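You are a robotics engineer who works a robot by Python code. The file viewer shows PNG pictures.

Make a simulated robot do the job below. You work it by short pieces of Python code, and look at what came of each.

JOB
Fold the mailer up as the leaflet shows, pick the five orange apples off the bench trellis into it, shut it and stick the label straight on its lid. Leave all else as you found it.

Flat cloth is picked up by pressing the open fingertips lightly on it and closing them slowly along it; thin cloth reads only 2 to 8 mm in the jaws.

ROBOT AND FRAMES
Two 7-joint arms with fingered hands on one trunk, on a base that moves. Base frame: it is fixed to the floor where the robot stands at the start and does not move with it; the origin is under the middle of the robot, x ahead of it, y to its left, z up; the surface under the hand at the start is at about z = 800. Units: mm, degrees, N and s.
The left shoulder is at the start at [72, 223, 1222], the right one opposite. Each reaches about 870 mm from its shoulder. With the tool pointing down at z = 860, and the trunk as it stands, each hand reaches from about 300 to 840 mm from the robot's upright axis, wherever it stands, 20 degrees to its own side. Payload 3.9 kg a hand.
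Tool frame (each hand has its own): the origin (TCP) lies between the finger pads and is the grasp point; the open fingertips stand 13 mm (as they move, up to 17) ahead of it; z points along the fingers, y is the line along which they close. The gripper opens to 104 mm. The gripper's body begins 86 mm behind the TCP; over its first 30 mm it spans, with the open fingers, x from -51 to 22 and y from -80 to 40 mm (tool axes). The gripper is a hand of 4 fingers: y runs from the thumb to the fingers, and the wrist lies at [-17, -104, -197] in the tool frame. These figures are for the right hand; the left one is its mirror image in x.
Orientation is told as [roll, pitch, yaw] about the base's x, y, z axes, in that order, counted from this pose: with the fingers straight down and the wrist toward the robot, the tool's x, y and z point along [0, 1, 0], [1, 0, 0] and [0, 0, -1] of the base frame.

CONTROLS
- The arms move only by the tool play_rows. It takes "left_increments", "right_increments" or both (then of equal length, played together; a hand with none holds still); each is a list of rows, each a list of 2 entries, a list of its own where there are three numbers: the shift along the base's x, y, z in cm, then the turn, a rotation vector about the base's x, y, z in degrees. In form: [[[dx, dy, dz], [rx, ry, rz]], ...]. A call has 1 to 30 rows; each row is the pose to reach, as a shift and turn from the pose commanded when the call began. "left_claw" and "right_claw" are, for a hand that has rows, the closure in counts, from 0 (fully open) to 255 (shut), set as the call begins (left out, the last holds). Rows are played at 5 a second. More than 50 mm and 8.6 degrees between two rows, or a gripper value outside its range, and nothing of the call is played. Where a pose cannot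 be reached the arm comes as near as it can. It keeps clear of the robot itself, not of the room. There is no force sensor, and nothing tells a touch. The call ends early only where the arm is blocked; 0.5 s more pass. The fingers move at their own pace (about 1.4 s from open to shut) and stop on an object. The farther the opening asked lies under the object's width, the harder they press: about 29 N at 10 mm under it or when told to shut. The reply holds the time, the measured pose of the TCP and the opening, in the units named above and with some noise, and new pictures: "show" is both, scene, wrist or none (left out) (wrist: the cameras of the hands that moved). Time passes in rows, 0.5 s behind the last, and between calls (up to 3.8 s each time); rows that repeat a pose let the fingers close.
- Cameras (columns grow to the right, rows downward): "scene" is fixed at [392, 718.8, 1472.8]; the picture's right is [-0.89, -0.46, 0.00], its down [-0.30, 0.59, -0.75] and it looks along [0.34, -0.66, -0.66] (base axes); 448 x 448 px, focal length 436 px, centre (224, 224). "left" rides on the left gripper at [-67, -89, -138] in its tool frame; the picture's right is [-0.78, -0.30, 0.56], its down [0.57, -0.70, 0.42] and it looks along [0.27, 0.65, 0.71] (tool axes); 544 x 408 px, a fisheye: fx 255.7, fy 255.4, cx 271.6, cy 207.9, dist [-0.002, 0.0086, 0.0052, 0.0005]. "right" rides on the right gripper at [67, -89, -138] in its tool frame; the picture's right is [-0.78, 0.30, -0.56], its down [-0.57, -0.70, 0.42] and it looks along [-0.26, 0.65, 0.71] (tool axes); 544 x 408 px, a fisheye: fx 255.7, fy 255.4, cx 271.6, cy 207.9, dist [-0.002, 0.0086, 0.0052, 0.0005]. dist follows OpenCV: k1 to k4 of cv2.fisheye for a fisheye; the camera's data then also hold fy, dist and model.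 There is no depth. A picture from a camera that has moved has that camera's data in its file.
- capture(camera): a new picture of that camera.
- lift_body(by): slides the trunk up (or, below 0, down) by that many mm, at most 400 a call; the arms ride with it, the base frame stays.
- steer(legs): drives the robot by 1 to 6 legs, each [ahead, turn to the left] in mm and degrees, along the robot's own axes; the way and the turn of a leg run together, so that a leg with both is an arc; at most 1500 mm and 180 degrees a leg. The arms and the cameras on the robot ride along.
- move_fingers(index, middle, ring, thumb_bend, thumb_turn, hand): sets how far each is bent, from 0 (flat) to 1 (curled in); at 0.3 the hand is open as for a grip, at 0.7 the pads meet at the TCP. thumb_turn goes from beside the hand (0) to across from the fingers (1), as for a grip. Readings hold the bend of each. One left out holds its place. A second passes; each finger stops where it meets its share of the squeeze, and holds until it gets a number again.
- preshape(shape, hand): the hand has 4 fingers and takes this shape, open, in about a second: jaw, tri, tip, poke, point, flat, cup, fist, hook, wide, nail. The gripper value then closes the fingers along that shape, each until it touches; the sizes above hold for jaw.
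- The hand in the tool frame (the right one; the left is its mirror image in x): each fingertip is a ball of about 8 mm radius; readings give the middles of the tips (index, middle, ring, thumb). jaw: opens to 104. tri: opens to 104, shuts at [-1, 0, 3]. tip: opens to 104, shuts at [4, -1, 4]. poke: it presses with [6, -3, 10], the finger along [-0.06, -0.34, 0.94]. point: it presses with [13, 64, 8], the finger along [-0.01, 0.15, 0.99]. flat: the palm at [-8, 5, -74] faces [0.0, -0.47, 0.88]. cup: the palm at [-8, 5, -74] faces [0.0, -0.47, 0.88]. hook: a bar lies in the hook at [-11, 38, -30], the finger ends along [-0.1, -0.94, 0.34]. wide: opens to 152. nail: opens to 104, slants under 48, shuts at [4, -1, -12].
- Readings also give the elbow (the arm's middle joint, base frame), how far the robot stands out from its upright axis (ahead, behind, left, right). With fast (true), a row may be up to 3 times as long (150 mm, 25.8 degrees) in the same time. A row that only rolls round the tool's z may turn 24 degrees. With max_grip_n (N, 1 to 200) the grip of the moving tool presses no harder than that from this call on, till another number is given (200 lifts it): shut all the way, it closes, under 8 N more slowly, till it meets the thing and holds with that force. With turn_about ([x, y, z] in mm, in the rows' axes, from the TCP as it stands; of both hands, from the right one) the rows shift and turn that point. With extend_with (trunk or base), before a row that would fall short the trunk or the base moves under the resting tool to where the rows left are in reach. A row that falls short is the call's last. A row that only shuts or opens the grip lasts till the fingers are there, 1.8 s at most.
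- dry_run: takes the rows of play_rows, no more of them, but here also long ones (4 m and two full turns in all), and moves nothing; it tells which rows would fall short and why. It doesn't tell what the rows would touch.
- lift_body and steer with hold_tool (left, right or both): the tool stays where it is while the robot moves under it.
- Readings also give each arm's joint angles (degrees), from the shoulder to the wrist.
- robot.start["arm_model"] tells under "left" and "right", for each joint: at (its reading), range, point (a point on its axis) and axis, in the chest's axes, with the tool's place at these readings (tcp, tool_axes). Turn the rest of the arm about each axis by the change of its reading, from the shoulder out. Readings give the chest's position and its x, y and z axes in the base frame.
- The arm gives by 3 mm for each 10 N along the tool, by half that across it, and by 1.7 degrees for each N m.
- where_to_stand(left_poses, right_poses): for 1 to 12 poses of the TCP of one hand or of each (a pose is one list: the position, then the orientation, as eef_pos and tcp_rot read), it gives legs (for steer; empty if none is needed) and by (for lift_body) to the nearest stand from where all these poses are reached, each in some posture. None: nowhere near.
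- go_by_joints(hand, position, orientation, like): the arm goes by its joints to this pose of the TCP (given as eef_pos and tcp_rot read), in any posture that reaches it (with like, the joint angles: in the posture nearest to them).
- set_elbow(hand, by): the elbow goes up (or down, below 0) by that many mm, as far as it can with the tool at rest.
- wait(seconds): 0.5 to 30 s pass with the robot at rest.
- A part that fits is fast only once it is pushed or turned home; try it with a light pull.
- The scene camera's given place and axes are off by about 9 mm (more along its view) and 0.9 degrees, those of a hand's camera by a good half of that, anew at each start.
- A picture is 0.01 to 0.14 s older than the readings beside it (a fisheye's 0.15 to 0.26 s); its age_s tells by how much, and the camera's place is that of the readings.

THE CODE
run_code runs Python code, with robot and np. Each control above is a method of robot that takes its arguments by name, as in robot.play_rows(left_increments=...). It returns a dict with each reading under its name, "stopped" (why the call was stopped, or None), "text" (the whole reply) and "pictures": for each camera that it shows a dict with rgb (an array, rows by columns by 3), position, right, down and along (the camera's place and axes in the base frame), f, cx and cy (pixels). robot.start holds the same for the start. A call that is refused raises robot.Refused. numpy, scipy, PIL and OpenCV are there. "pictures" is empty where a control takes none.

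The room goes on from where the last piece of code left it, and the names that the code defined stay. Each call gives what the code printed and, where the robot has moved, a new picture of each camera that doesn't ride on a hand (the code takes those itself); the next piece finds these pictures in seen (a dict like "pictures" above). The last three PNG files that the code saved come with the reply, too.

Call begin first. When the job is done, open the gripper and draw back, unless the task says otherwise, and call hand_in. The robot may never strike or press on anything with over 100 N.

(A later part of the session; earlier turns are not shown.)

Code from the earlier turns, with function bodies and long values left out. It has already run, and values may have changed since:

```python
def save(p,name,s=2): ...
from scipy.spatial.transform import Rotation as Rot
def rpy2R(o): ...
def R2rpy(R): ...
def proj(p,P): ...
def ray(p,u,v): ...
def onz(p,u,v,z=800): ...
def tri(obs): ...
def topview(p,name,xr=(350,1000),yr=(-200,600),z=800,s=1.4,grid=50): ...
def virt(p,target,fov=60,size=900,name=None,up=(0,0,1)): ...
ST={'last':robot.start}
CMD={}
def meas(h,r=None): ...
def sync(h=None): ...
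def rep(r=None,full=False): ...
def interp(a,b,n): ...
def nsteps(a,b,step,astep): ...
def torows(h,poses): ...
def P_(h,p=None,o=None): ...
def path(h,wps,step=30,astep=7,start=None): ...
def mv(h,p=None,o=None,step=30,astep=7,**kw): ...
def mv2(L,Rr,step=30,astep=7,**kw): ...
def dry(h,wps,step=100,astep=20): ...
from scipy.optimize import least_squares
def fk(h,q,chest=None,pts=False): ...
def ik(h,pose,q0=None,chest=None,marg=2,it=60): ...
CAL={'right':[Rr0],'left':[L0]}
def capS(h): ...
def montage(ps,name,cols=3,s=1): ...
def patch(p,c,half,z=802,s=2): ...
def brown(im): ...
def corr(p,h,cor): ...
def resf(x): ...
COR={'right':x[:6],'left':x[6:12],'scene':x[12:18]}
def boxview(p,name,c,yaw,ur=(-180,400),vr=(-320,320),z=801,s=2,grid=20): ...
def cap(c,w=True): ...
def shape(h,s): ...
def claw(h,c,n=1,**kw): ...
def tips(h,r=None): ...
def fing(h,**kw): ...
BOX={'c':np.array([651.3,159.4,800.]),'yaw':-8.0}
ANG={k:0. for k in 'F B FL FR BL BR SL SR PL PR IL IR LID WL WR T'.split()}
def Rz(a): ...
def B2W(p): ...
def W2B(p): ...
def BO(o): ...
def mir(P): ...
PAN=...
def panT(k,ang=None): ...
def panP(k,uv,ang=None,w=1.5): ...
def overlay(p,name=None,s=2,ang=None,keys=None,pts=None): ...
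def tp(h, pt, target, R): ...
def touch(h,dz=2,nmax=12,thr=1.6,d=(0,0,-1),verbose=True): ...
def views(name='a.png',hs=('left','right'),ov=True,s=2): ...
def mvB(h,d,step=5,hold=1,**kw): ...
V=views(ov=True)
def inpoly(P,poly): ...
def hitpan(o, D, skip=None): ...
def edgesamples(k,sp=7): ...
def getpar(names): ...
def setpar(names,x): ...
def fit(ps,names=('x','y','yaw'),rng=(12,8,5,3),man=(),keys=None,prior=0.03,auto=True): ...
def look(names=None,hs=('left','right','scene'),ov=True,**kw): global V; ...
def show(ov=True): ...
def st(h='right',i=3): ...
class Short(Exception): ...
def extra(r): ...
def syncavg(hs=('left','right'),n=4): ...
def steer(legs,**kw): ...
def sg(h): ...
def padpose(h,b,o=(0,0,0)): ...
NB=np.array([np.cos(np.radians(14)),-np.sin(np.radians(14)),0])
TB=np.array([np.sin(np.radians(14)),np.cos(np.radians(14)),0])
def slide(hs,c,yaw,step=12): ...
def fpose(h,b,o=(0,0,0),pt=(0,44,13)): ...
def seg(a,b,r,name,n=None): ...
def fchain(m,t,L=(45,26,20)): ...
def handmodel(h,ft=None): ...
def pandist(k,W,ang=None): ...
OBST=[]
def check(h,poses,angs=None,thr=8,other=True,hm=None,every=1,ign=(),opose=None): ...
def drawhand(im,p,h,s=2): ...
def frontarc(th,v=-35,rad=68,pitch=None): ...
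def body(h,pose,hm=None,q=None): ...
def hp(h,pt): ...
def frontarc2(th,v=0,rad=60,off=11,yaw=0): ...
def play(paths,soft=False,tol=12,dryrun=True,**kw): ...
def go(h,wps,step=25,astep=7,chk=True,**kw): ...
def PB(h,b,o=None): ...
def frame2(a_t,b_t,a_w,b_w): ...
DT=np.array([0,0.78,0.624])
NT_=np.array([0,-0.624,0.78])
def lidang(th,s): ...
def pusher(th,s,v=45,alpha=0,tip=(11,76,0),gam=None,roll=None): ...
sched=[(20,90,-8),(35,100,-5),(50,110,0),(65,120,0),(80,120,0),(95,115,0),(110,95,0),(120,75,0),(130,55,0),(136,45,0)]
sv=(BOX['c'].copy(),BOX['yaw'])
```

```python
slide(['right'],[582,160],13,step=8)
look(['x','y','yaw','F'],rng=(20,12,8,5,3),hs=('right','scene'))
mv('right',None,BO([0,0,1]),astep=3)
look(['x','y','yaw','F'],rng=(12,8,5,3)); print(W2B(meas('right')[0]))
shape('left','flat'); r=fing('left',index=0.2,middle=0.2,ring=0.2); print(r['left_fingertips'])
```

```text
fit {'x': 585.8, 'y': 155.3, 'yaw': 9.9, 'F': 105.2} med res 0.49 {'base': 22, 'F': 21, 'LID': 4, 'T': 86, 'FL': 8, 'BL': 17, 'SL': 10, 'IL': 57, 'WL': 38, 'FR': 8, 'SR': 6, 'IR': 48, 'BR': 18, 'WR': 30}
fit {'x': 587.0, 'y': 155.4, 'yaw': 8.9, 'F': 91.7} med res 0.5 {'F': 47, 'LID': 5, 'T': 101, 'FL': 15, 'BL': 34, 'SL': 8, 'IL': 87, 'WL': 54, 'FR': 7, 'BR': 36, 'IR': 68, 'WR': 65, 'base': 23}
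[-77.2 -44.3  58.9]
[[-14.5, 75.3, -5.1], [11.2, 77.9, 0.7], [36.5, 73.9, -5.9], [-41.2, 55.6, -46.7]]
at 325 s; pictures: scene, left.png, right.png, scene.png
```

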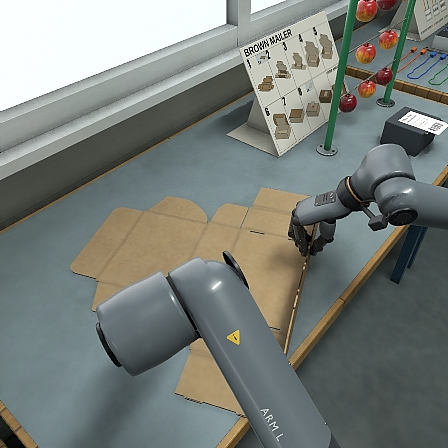

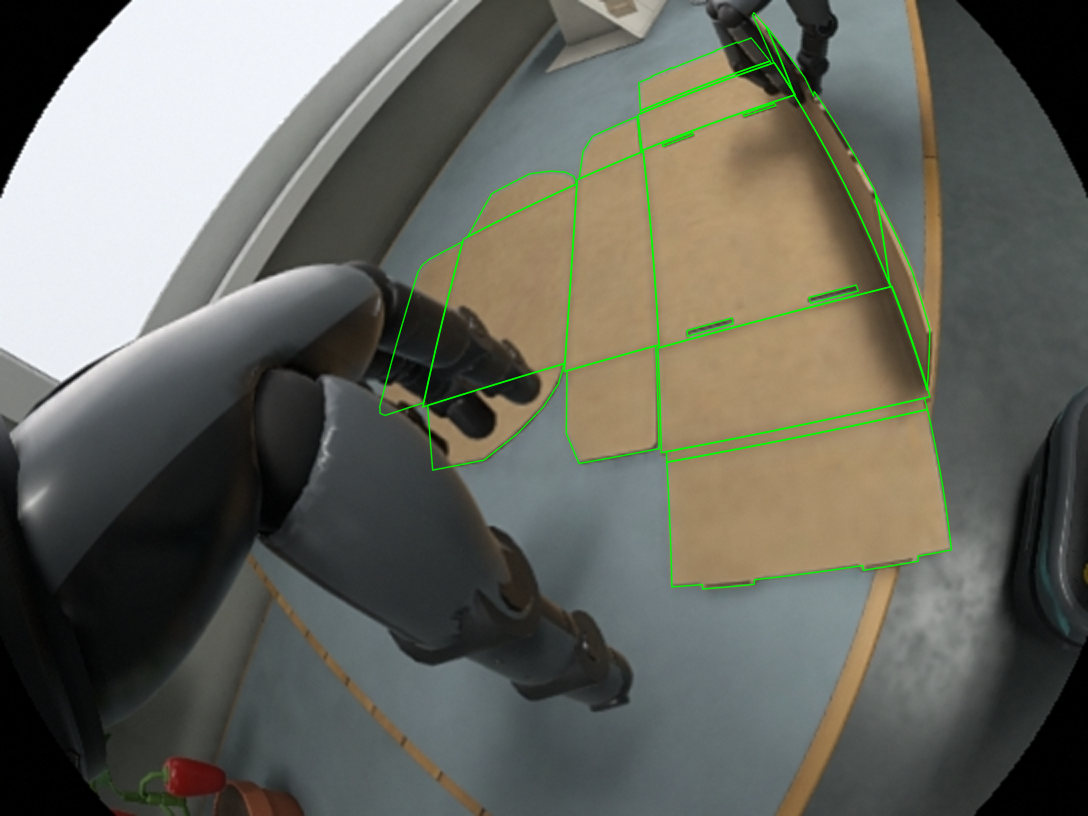

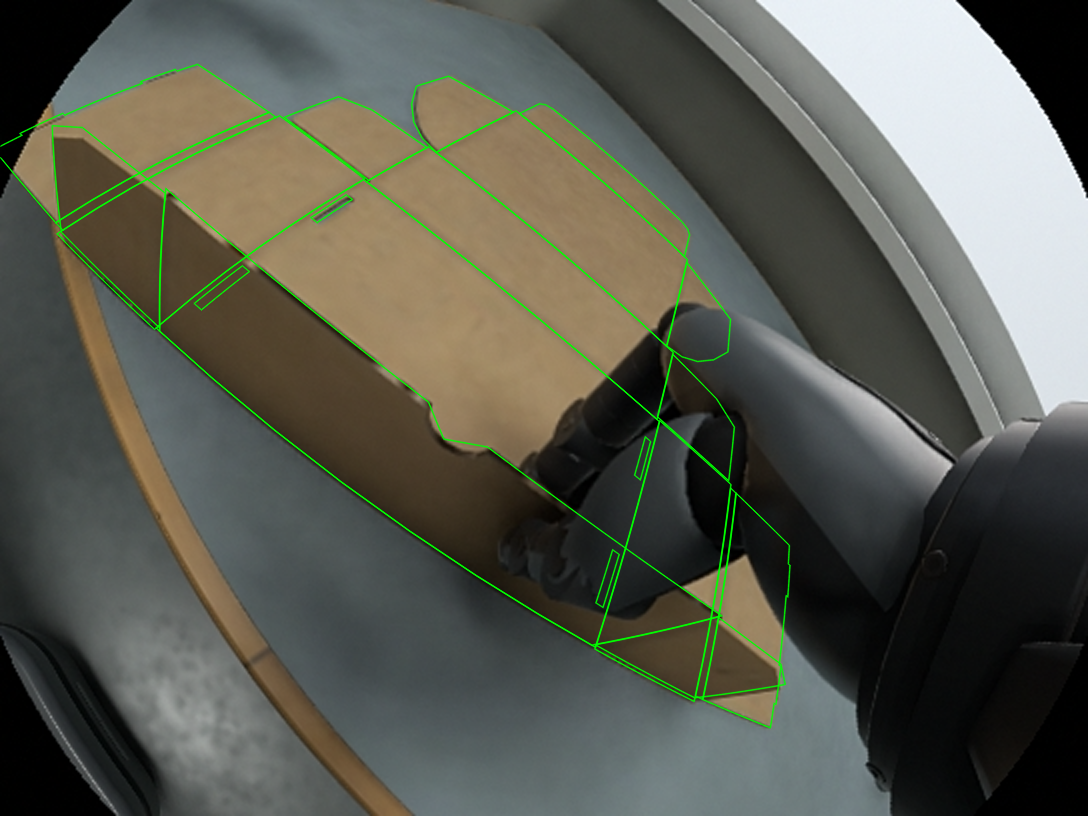

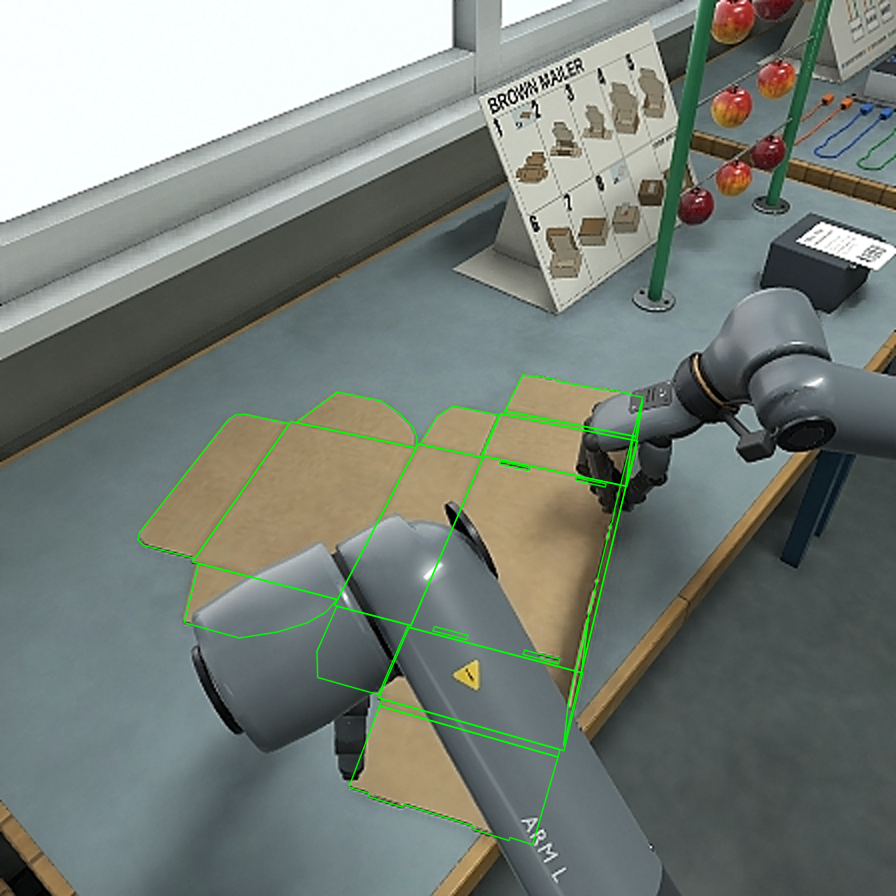

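```python
ANG['tilt']=0.
def panT(k,ang=None):
    ang=ang or ANG
    par,pt,ax,_=PAN[k]
    if par is None:
        Ri=Rot.from_euler('y',-ang.get('tilt',0),degrees=True).as_matrix(); p=np.array([-82.5,0,0]); return Ri,p-Ri@p
    R,t=panT(par,ang); Ri=Rot.from_rotvec(np.array([*ax,0.])*np.radians(ang[k])).as_matrix(); p=np.array([*pt,1.5])
    return R@Ri, t+R@(p-Ri@p)
A_=corr(CAL['right'][2],'right',COR['right']);B_=corr(CAL['right'][5],'right',COR['right'])
print('pot',tri([(A_,798-544,38),(B_,867-544,500-408)]))
topview(B_,'a.png',xr=(400,1300),yr=(400,1300),z=770,s=0.9,grid=100)
for n_,dz in [(-30,-80),(-10,-80),(-30,-120)]:
    ch=(n_*NB+268*TB+[0,0,1221+dz],Rz(-14)); q=np.array(ST['last']['left_joint angles']); out=[]
    for th,s,al in sched[::-1]:
        q,e=ik('left',pusher(th,s,alpha=al)[0],q,ch,it=150); out.append(round(e))
    q,e=ik('left',pusher(25,95,v=205,alpha=-8)[0],q,ch,it=150); out.append(round(e))
    print(n_,dz,out[::-1],np.round(q))
print(np.array(ST['last']['chest position'])@NB,np.array(ST['last']['chest position'])@TB)
```

```text
pot (array([1034.1,  794.7,  774.6]), [4.2, 4.2])
-30 -80 [15, 18, 0, 0, 0, 0, 0, 0, 0, 0, 0] [  47.   33.   38.   26.   89. -105.   47.]
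-10 -80 [1, 4, 0, 0, 0, 0, 0, 0, 0, 0, 0] [  49.   35.   37.   21.   89. -106.   43.]
-30 -120 [1, 5, 0, 0, 0, 0, 0, 0, 0, 0, 0] [  53.   36.   37.   21.   89. -105.   47.]
-96.45601530741139 269.0573305283028
at 325 s; pictures: a.png
```

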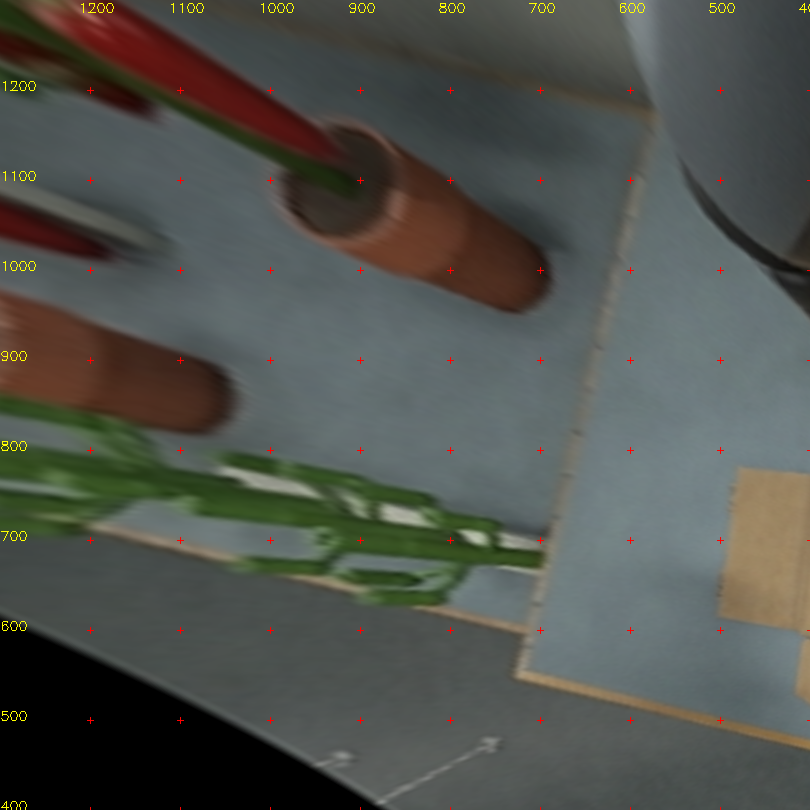

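```python
OBST.append((np.array([685,740,760.]),np.array([685,740,1100.]),60,'seedling'))
OBST.append((np.array([1000,750,760.]),np.array([1000,750,1200.]),130,'pepper'))
r=robot.steer(legs=[[80,0]],hold_tool='both'); ST['last']=r; print(extra(r),r['stopped']); rep()
r=robot.lift_body(by=-90,hold_tool='both'); ST['last']=r; print(extra(r),r['stopped']); rep(full=True)
syncavg(n=3)
look(['x','y','yaw','F'],hs=('right','scene'))
```

```text
[] None
left [609.7 448.5 950.8] [  0.1  -0.2 -54.4] gap 38.8 err [-0.7 -0.1  0. ] [ 0.1 -0.1  0. ]
right [519.5  98.1 859.7] [ 0.  -0.3 11.1] gap 0.1 err [ 2.  -0.7 -0.3] [ 0.1 -0.3  0.2]
t 326.9 base [48.6, 265.6, -14.0] chest [48.7, 264.9, 1221.6] stopped None
[] None
left [608.8 448.1 950.4] [  0.   -0.2 -54.4] gap 38.8 err [-1.6 -0.5 -0.4] [-0. -0. -0.]
   j [11.0, 42.1, 13.5, 124.7, 66.4, -97.3, -12.8] elb [297.4, 634.4, 935.5] bend [0.2, 0.2, 0.2, 0.34, 0.0] tips [[-13.7, 70.9, -3.0], [11.2, 77.9, 0.7], [36.5, 73.9, -5.9], [-41.2, 55.6, -46.7]]
right [519.2  98.4 860.2] [ 0.1 -0.3 11.1] gap 0.1 err [ 1.7 -0.4  0.2] [ 0.2 -0.3  0.2]
   j [16.4, 20.3, -34.7, 125.8, 14.0, -89.6, 24.6] elb [149.8, -73.5, 875.4] bend [0.7, 0.71, 0.72, 0.69, 1.0] tips [[6.9, 4.2, 3.7], [-10.3, 4.8, 3.5], [-29.2, 1.6, -1.2], [0.1, -10.4, 3.2]]
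t 328.8 base [48.3, 265.7, -14.0] chest [48.3, 265.4, 1133.2] stopped None
fit {'x': 590.2, 'y': 152.8, 'yaw': 7.4, 'F': -58.5} med res 0.49 {'LID': 4, 'T': 86, 'BL': 17, 'IL': 50, 'WL': 41, 'IR': 43, 'WR': 35, 'base': 23, 'F': 22, 'FL': 9, 'SL': 8, 'BR': 18}
at 331 s; pictures: scene, right.png, scene.png
```

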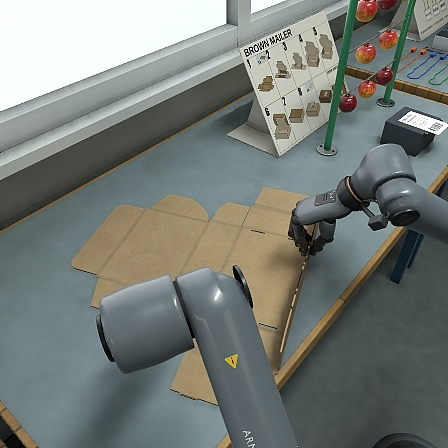

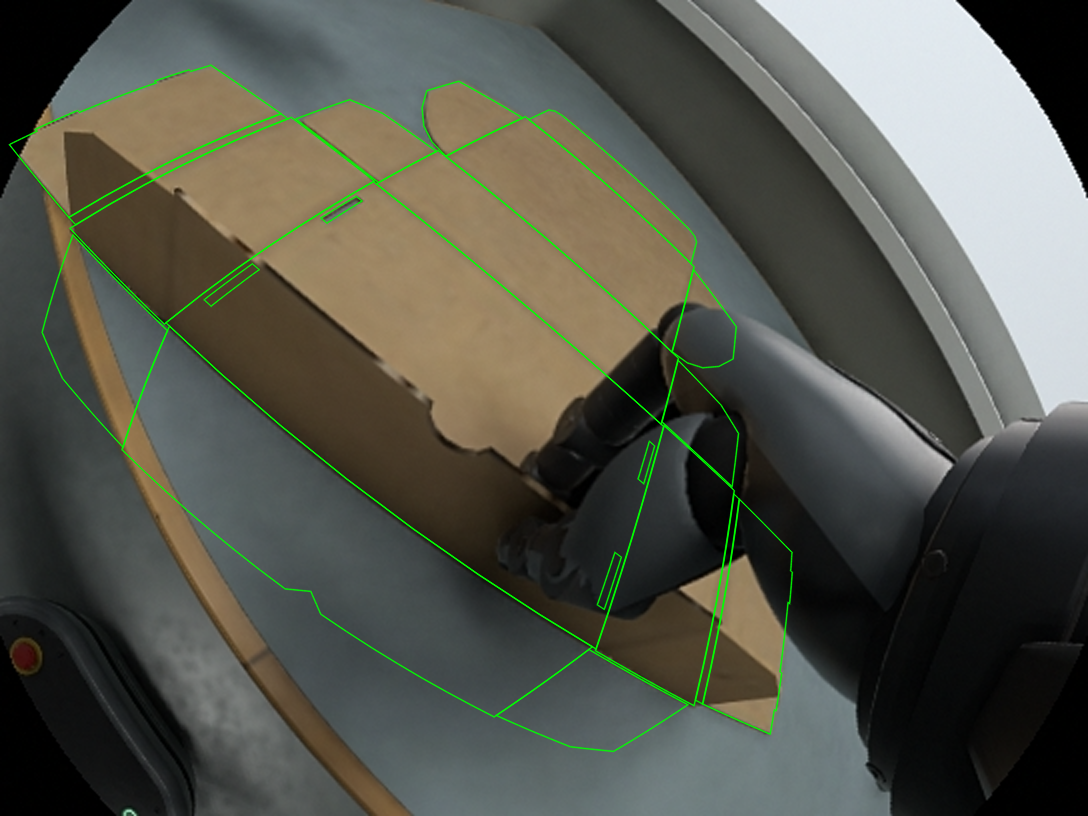

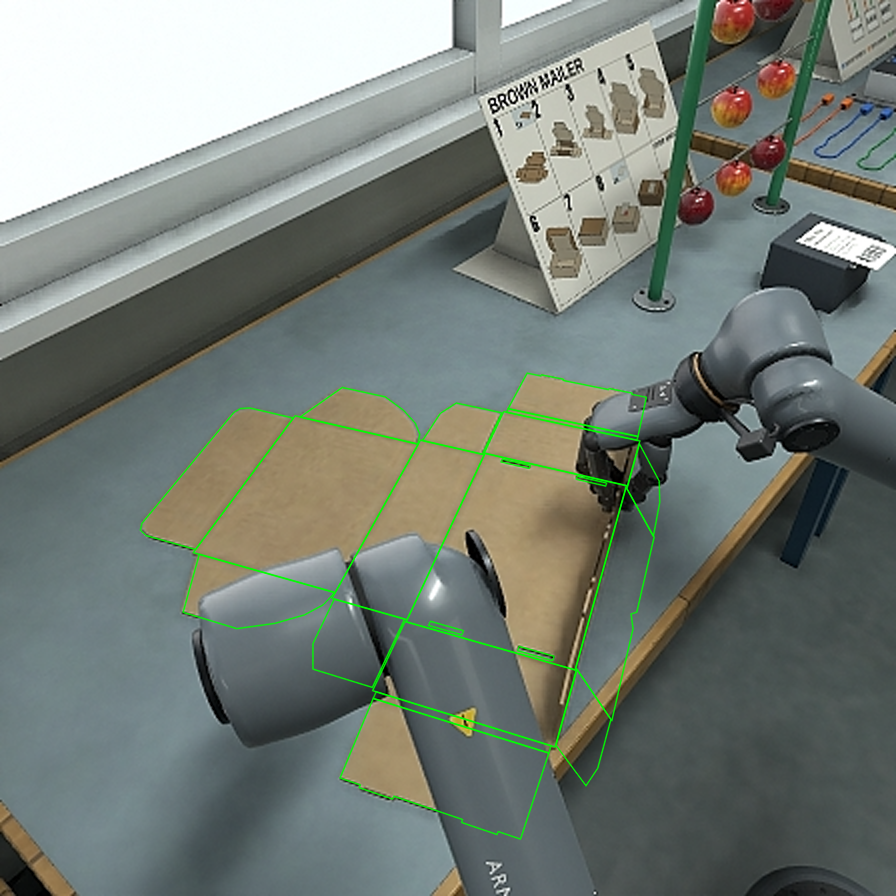

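```python
import inspect
ANG['F']=91.7
_ls=least_squares
def least_squares(f,x0,**kw):
    if kw.pop('nobound',False) or 'diff_step' not in kw: return _ls(f,x0,**kw)
    return _ls(f,x0,bounds=(np.array(x0)-10,np.array(x0)+10),**kw)
LT=np.array([11,76,0.])
def lpose(b,roll,beta=0,alpha=0):
    ph=np.radians(roll); nw=np.array([-np.sin(ph),0,np.cos(ph)]); al=np.radians(alpha)
    d=np.array([0,-1,0])*np.cos(al)+nw*np.sin(al)
    return tp('left',LT,B2W(b),Rz(BOX['yaw']+beta)@frame2(DT,NT_,d,nw))
wl=path('left',[lpose([200,200,170],170,40,20),lpose([215,200,160],130,40,5),lpose([225,200,140],80,38,0),lpose([228,203,110],40,35,-8),lpose([228,205,82],28,35,-10)],step=25,astep=8)
check('left',wl)
print(robot.dry_run(left_increments=torows('left',wl[::2]))['text'])
tiltA={**ANG,'tilt':24,'B':-7,'LID':-3}
wl2=path('left',[lpose([230,130,82],28,22,-10),lpose([230,50,82],28,8,-10)],step=20,start=wl[-1]); check('left',wl+wl2,[ANG]*len(wl)+[tiltA]*len(wl2))
```

```text
check left 25 {'seedling/wrist': (18.4, 13)} q [ 13.   3.  34.  97.  82. -67.  81.]
every row is in reach
left fingertips at the last pose, as now bent (base frame): [[802.0, 404.0, 896.0], [791.0, 386.0, 882.0], [771.0, 376.0, 869.0], [797.0, 458.0, 893.0]]
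check left 33 {'seedling/wrist': (18.4, 13), 'WL/thumb0': (0.5, 32), 'WL/thumb1': (7.5, 31)} q [ 37.  12.  27.  60.  89. -81.  69.]
at 331 s; pictures: scene
```

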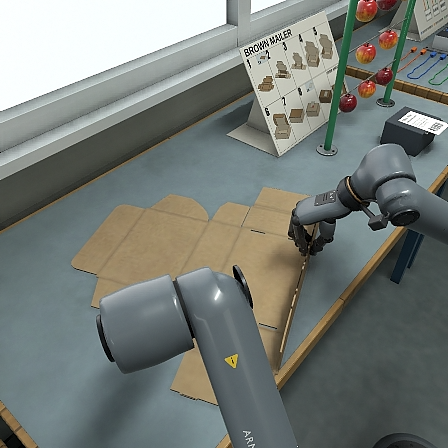

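```python
wl=path('left',[lpose([190,130,170],170,40,20),lpose([210,130,160],130,42,5),lpose([225,140,140],80,42,0),lpose([230,175,110],40,42,-8),lpose([232,203,82],28,42,-10)],step=25,astep=8)
check('left',wl); play({'left':wl}); rep(full=True)
look(['x','y','yaw'])
```

```text
check left 27 {} q [ 12.  -3.  34. 102.  74. -61.  82.]
left [745.  404.4 937.5] [-141.2   41.6  -12.8] gap 38.8 err [ 0.3  0.6 -0. ] [-0.   0.1 -0.3]
   j [4.3, 12.4, 19.7, 101.8, 86.9, -46.5, 85.7] elb [239.6, 519.9, 855.7] bend [0.2, 0.2, 0.2, 0.35, 0.0] tips [[-13.7, 70.9, -3.0], [11.2, 77.9, 0.7], [36.5, 73.9, -5.9], [-41.2, 55.6, -46.7]]
right [519.3  98.4 859.8] [ 0.1 -0.2 11. ] gap 0.1 err [ 0.1 -0.1 -0.2] [-0.   0.  -0.1]
   j [16.6, 20.3, -34.7, 125.8, 14.1, -89.9, 24.8] elb [153.0, -70.5, 871.2] bend [0.7, 0.71, 0.72, 0.69, 1.0] tips [[6.9, 4.2, 3.7], [-10.3, 4.8, 3.5], [-30.0, 2.1, -2.1], [0.3, -9.9, 2.1]]
t 336.8 base [48.3, 265.7, -14.0] chest [48.7, 264.9, 1131.4] stopped None
fit {'x': 589.8, 'y': 152.9, 'yaw': 7.3} med res 0.5 {'LID': 5, 'T': 95, 'FR': 16, 'BR': 35, 'IR': 80, 'WR': 64, 'FL': 8, 'BL': 34, 'SL': 13, 'IL': 51, 'WL': 46, 'SR': 3, 'base': 22, 'F': 20}
at 337 s; pictures: scene, left.png, right.png, scene.png
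```

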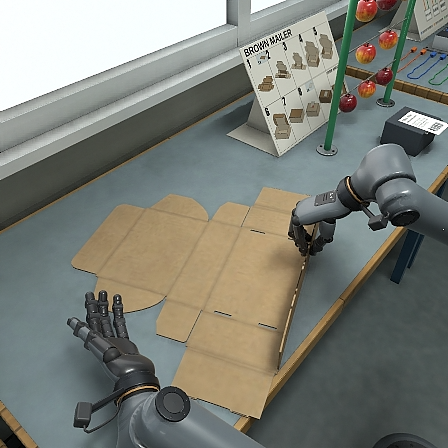

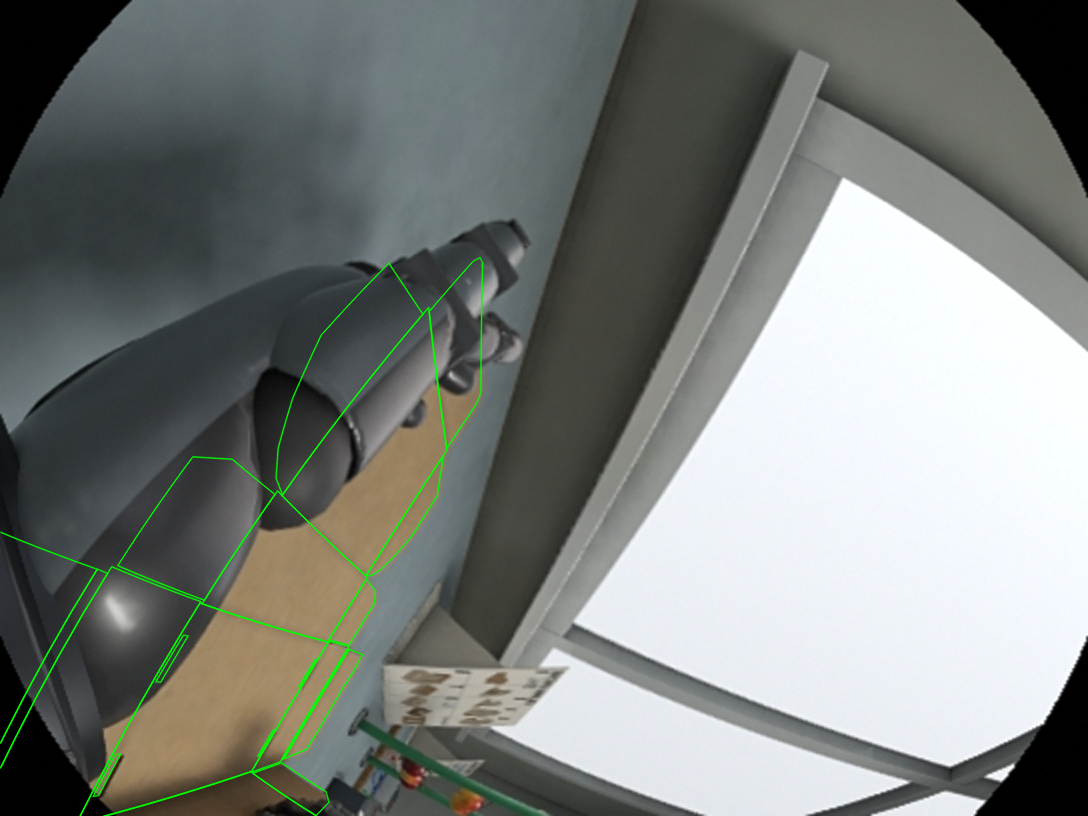

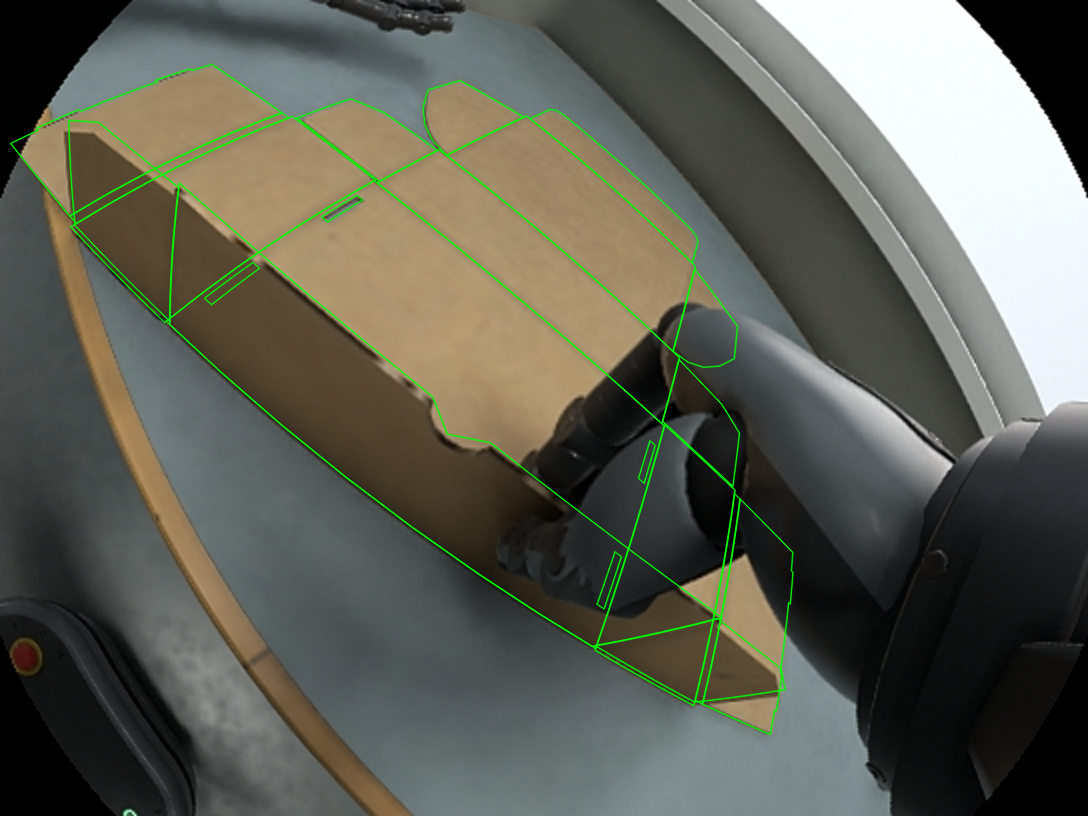

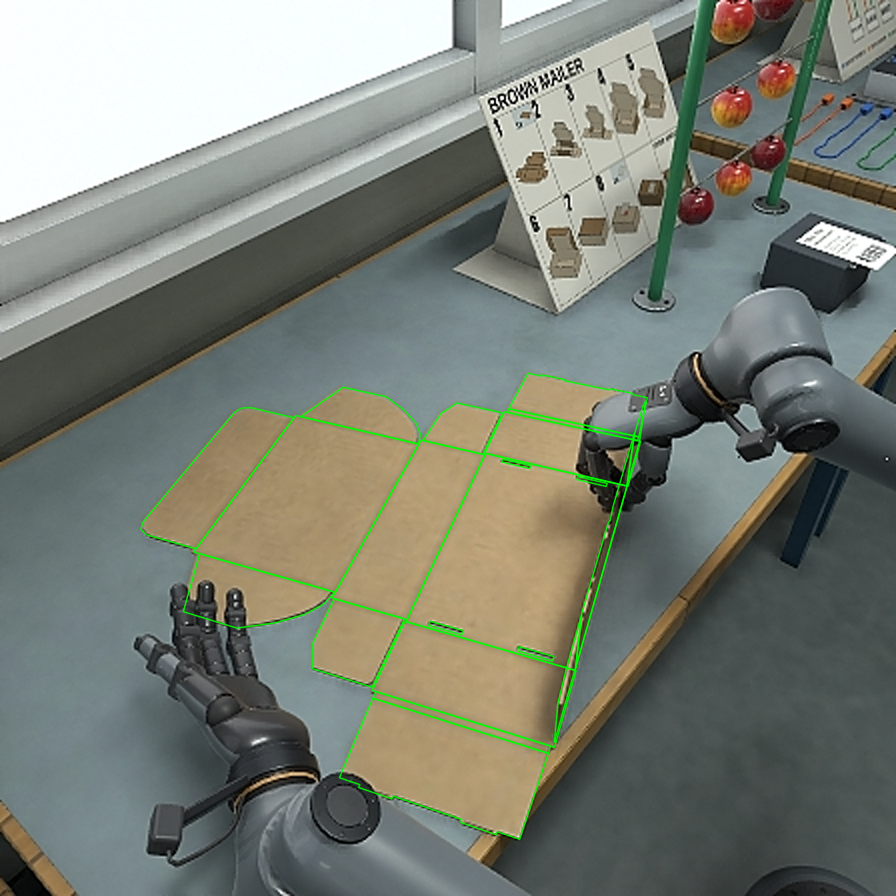

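```python
go('left',[lpose([232,212,82],28,38,-10)])
angs=[{**ANG,'tilt':t,'B':-min(7,t),'LID':-3*(t>7)} for t in range(0,29,4)]
check('left',[CMD['left']]*len(angs),angs,thr=15)
pb=W2B(CMD['right'][0]); print(pb); Rb0=CMD['right'][1]
def tip_pose(a,press=3):
    t=np.radians(a); r0=pb-[-81.5,0,0]; r0=r0-[0,0,press]
    b=np.array([-81.5+r0[0]*np.cos(t)-r0[2]*np.sin(t),pb[1],r0[0]*np.sin(t)+r0[2]*np.cos(t)])
    ax=Rz(BOX['yaw'])@[0,1,0]
    return (B2W(b),Rot.from_rotvec(ax*np.radians(-a*0.45)).as_matrix()@Rb0)
w=[tip_pose(a) for a in [0,0,4,8,12,16,20,24,28]]
check('right',w,[{**ANG,'F':92-a} for a in [0,0,4,8,12,16,20,24,28]])
play({'right':w}); rep()
ANG.update(tilt=12,B=-6,LID=-3,F=77)
look(['x','y','yaw','tilt','B','LID'],rng=(20,12,8,5,3))
```

```text
check left 1 {} q [  6.  15.  22.  98.  92. -52.  83.]
check left 8 {'WL/ringtip': (12.1, 4)} q [  6.  15.  22.  98.  92. -52.  83.]
[-76.9 -45.   60. ]
check right 9 {'F/index3': (0.6, 8), 'F/indextip': (-4.8, 8), 'F/middle3': (3.0, 8), 'F/middletip': (-3.0, 8), 'F/ring3': (2.4, 1), 'F/ringtip': (-3.1, 8), 'F/thumb2': (0.5, 8), 'F/thumbtip': (-2.3, 1), 'F/thumb1': (5.0, 8)} q [  3.  25. -38. 135.   2. -73.  25.]
left [746.4 417.1 939.3] [-141.1   41.6  -16.6] gap 38.8 err [0.9 1.4 1.8] [0.1 0.1 0. ]
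right [491.8  95.9 853.5] [ -0.7 -12.9  10.9] gap 0.1 err [-0.3  0.8  1. ] [ 0.1 -0.1 -0.3]
t 339.9 base [48.3, 265.7, -14.0] chest [48.2, 264.7, 1131.3] stopped None
fit {'x': 586.9, 'y': 152.3, 'yaw': 7.1, 'tilt': -0.6, 'B': 1.4, 'LID': -0.6} med res 0.47 {'LID': 5, 'T': 97, 'FR': 11, 'BR': 35, 'IR': 89, 'WR': 61, 'FL': 2, 'BL': 34, 'IL': 49, 'WL': 47}
at 340 s; pictures: scene, left.png, right.png, scene.png
```

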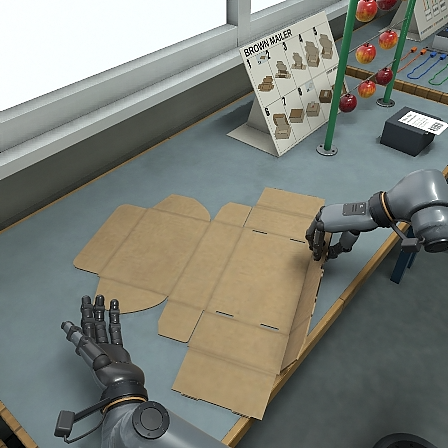

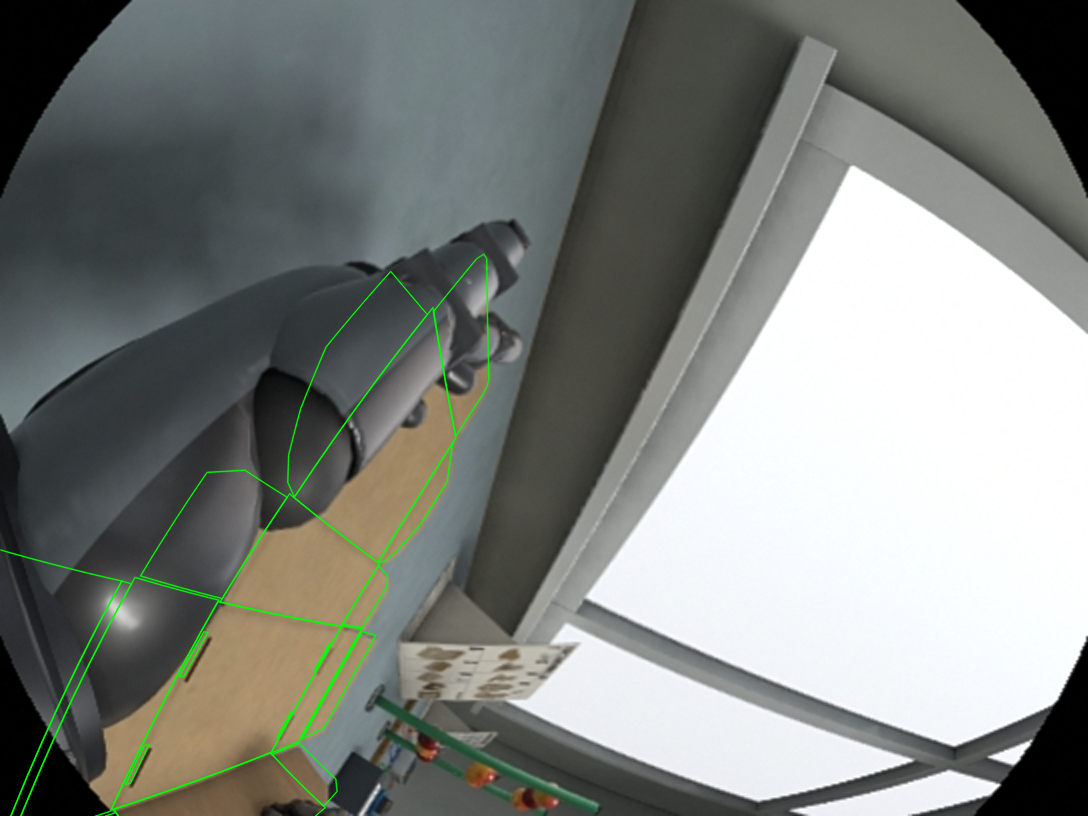

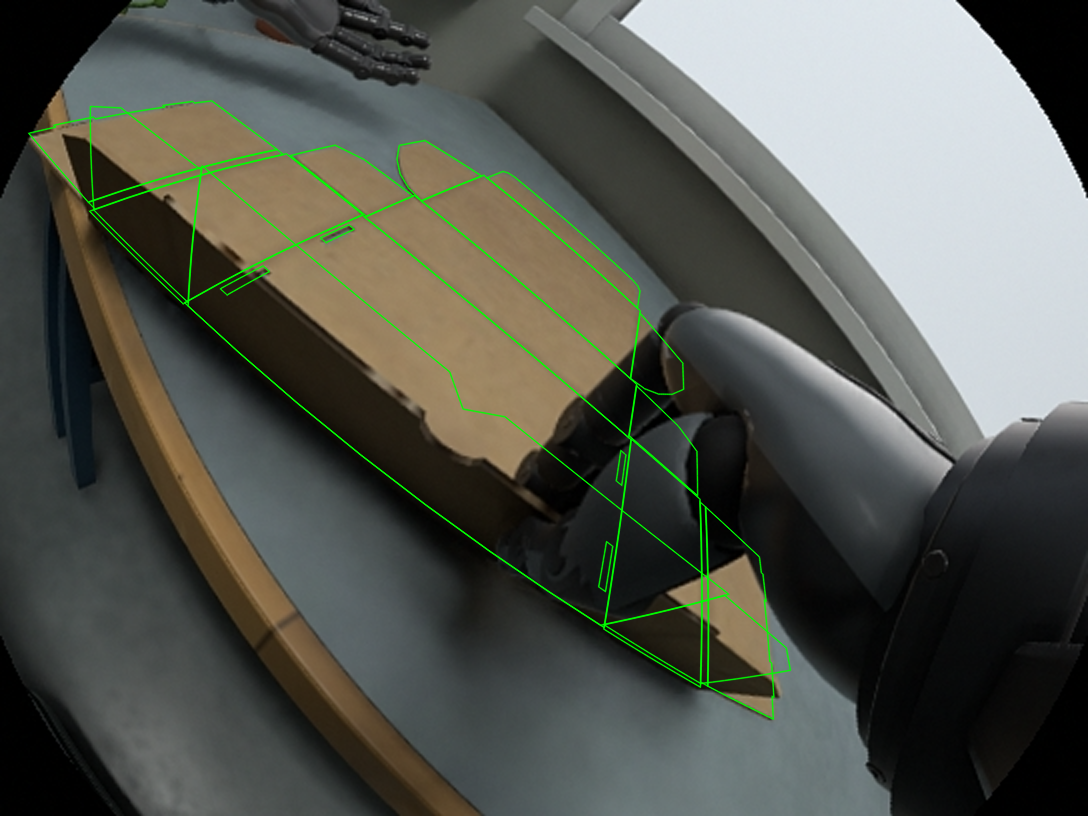

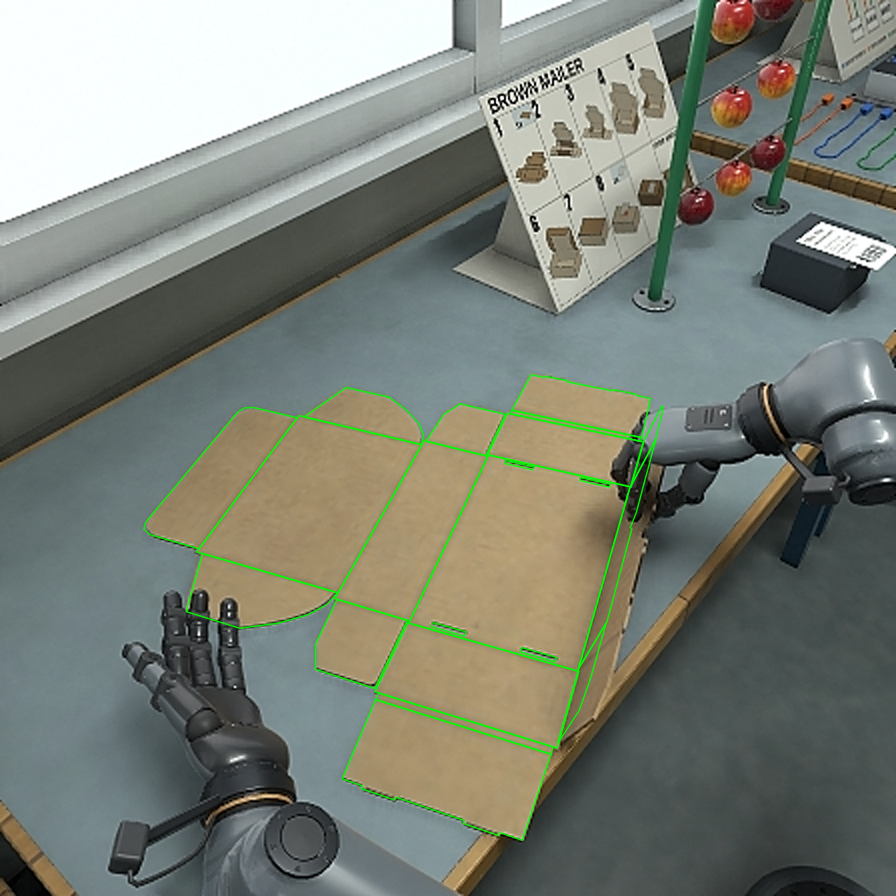

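```python
ANG.update(tilt=0,B=0,LID=0,F=62); fit(list(V.values()),['x','y','yaw','F'])
play({'right':[tip_pose(a) for a in [22,16,10,4,0]]+[tip_pose(0,0)]})
ANG['F']=91; ANG['z']=0.
def panT(k,ang=None):
    ang=ang or ANG
    par,pt,ax,_=PAN[k]
    if par is None:
        Ri=Rot.from_euler('yx',[-ang.get('tilt',0),ang.get('roll',0)],degrees=True).as_matrix(); p=np.array([-82.5,0,0]); return Ri,p-Ri@p+[0,0,ang.get('z',0)]
    R,t=panT(par,ang); Ri=Rot.from_rotvec(np.array([*ax,0.])*np.radians(ang[k])).as_matrix(); p=np.array([*pt,1.5])
    return R@Ri, t+R@(p-Ri@p)
ANG['roll']=0.
angs=[{**ANG,'z':z,'tilt':-np.degrees(np.arcsin(z/472))} for z in range(0,241,30)]
check('left',[CMD['left']]*len(angs),angs,thr=30)
look(['x','y','yaw','F'])
```

```text
fit {'x': 586.3, 'y': 152.5, 'yaw': 7.1, 'F': 65.6} med res 0.51 {'LID': 5, 'T': 97, 'FR': 11, 'BR': 35, 'IR': 93, 'WR': 61, 'FL': 5, 'BL': 35, 'IL': 52, 'WL': 47, 'F': 17}
check left 9 {'WL/ring3': (16.3, 7), 'WL/ringtip': (10.5, 8), 'WL/ring2': (26.9, 6), 'WL/middle3': (29.2, 8), 'WL/middletip': (26.7, 8)} q [  6.  15.  22.  98.  92. -52.  83.]
fit {'x': 586.0, 'y': 152.0, 'yaw': 7.1, 'F': 85.3} med res 0.5 {'LID': 5, 'T': 97, 'FR': 14, 'BR': 35, 'IR': 81, 'WR': 64, 'FL': 6, 'BL': 35, 'SL': 10, 'IL': 58, 'WL': 48, 'SR': 1, 'base': 19, 'F': 18}
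at 343 s; pictures: scene, left.png, right.png, scene.png
```

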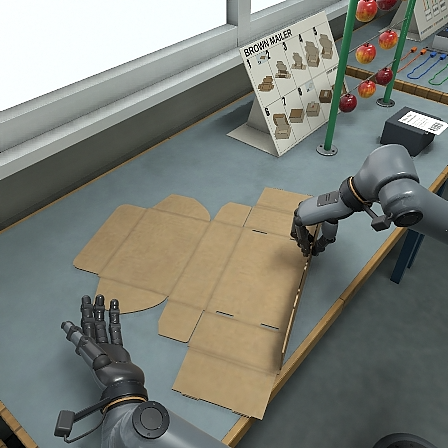

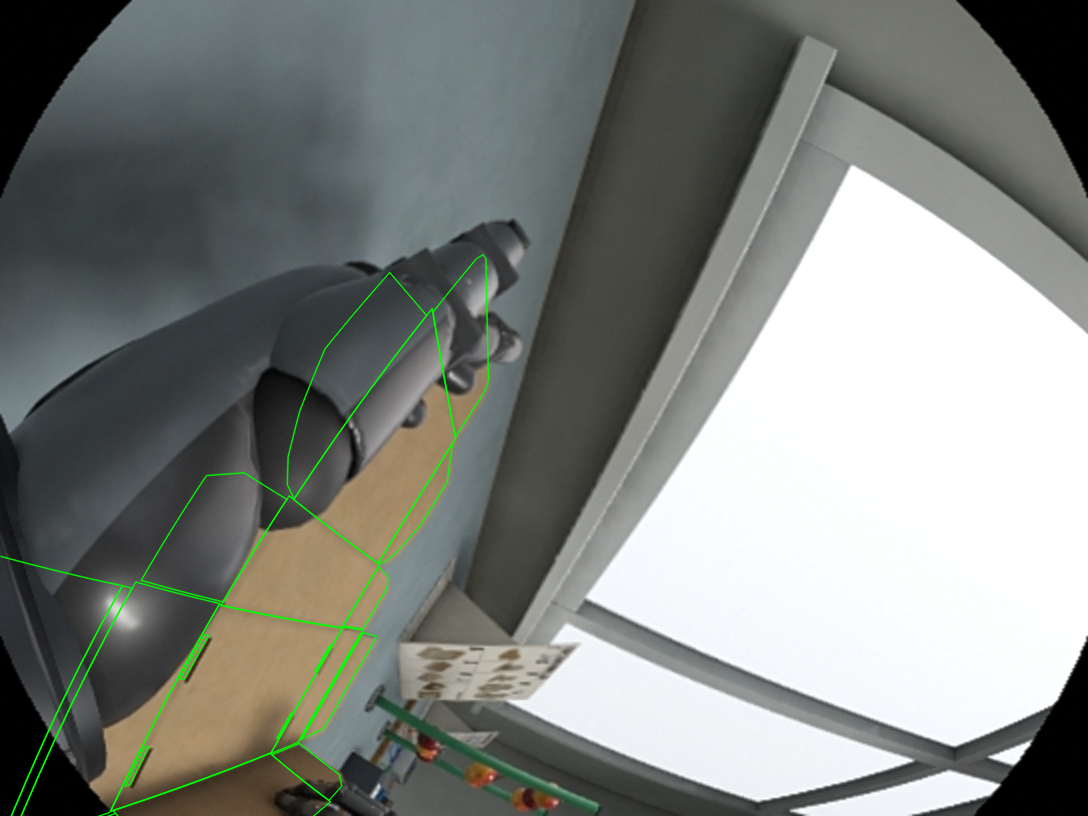

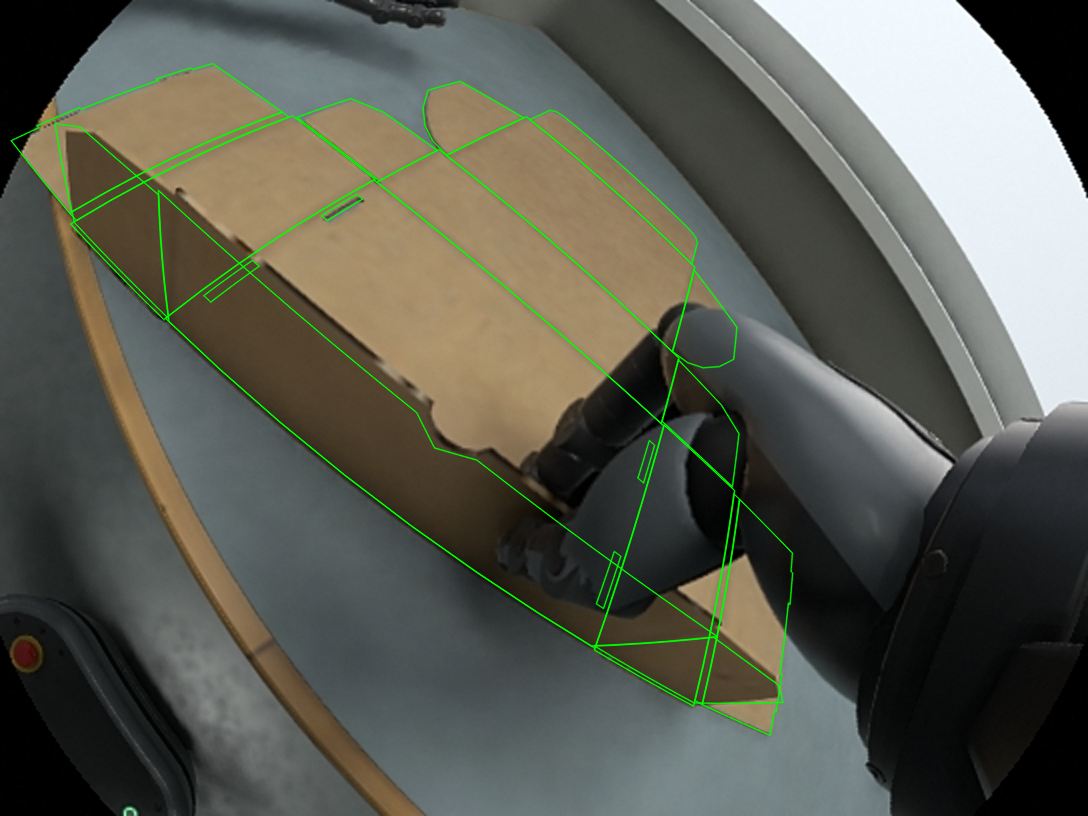

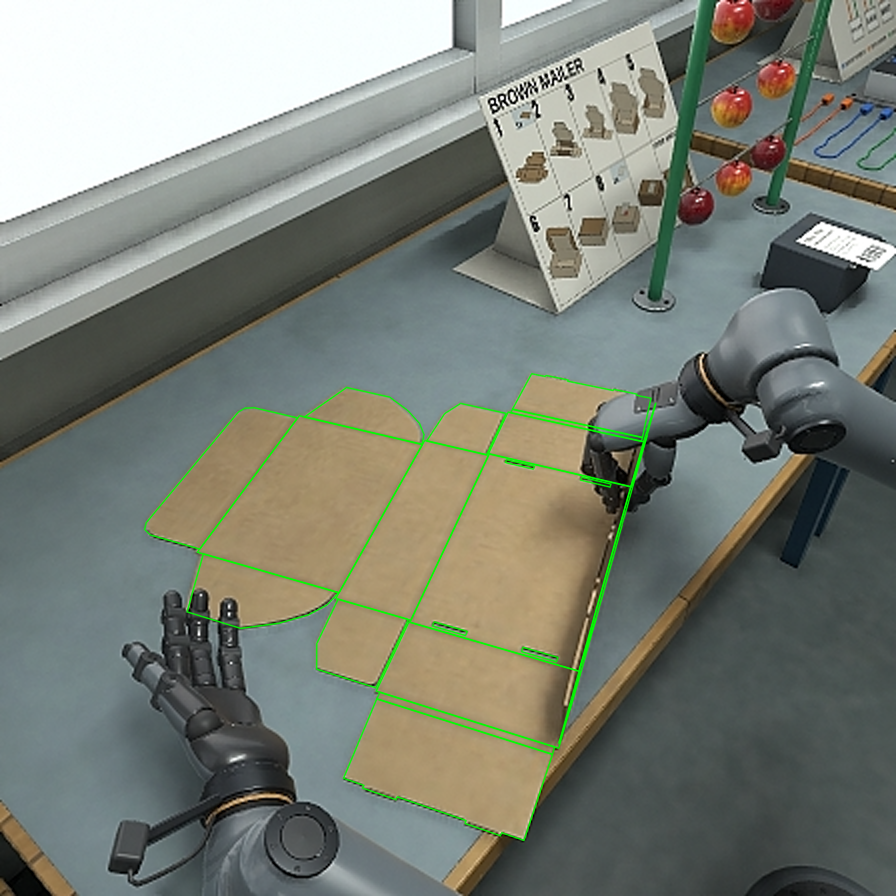

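```python
ANG['F']=92
pb=W2B(CMD['right'][0]); Rb0=CMD['right'][1]
def lift_pose(z,pitch=None):
    a=np.degrees(np.arcsin(z/472))*1.35; du=472*(1-np.cos(np.radians(a/1.35)))*1.15+60*np.sin(np.radians(a*0.7))
    ax=Rz(BOX['yaw'])@[0,1,0]
    return (B2W(pb+[du,0,z]),Rot.from_rotvec(ax*np.radians(a*0.25 if pitch is None else pitch)).as_matrix()@Rb0)
print(robot.dry_run(right_increments=torows('right',[lift_pose(z) for z in range(20,281,20)]))['text'])
play({'right':[lift_pose(z) for z in range(10,121,10)]}); rep()
ANG.update(z=115,tilt=-22,B=10,LID=5,F=85)
look(['x','y','yaw','z','tilt','roll','B','LID','T'],rng=(20,15,12,8,5,3))
```

```text
every row is in reach
right fingertips at the last pose, as now bent (base frame): [[655.0, 123.0, 1135.0], [658.0, 105.0, 1134.0], [661.0, 86.0, 1140.0], [643.0, 113.0, 1138.0]]
left [746.7 417.1 939. ] [-141.3   41.5  -16.7] gap 38.8 err [1.2 1.4 1.5] [-0.1  0.   0. ]
right [547.  102.1 979.5] [ 0.2  4.4 11. ] gap 0.1 err [-0.6 -0.2 -0.5] [-0.2 -0.4 -0.1]
t 345.3 base [48.3, 265.7, -14.0] chest [49.0, 264.8, 1132.0] stopped None
fit {'x': 608.9, 'y': 156.8, 'yaw': 7.5, 'z': 119.3, 'tilt': -15.2, 'roll': -0.4, 'B': -0.2, 'LID': 2.0, 'T': -0.4} med res 0.2 {'LID': 5, 'T': 93, 'BL': 20, 'IL': 28, 'WL': 37, 'FR': 20, 'BR': 21, 'IR': 47, 'WR': 61, 'base': 34, 'F': 33, 'FL': 11, 'SL': 22, 'SR': 10}
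at 346 s; pictures: scene, left.png, right.png, scene.png
```

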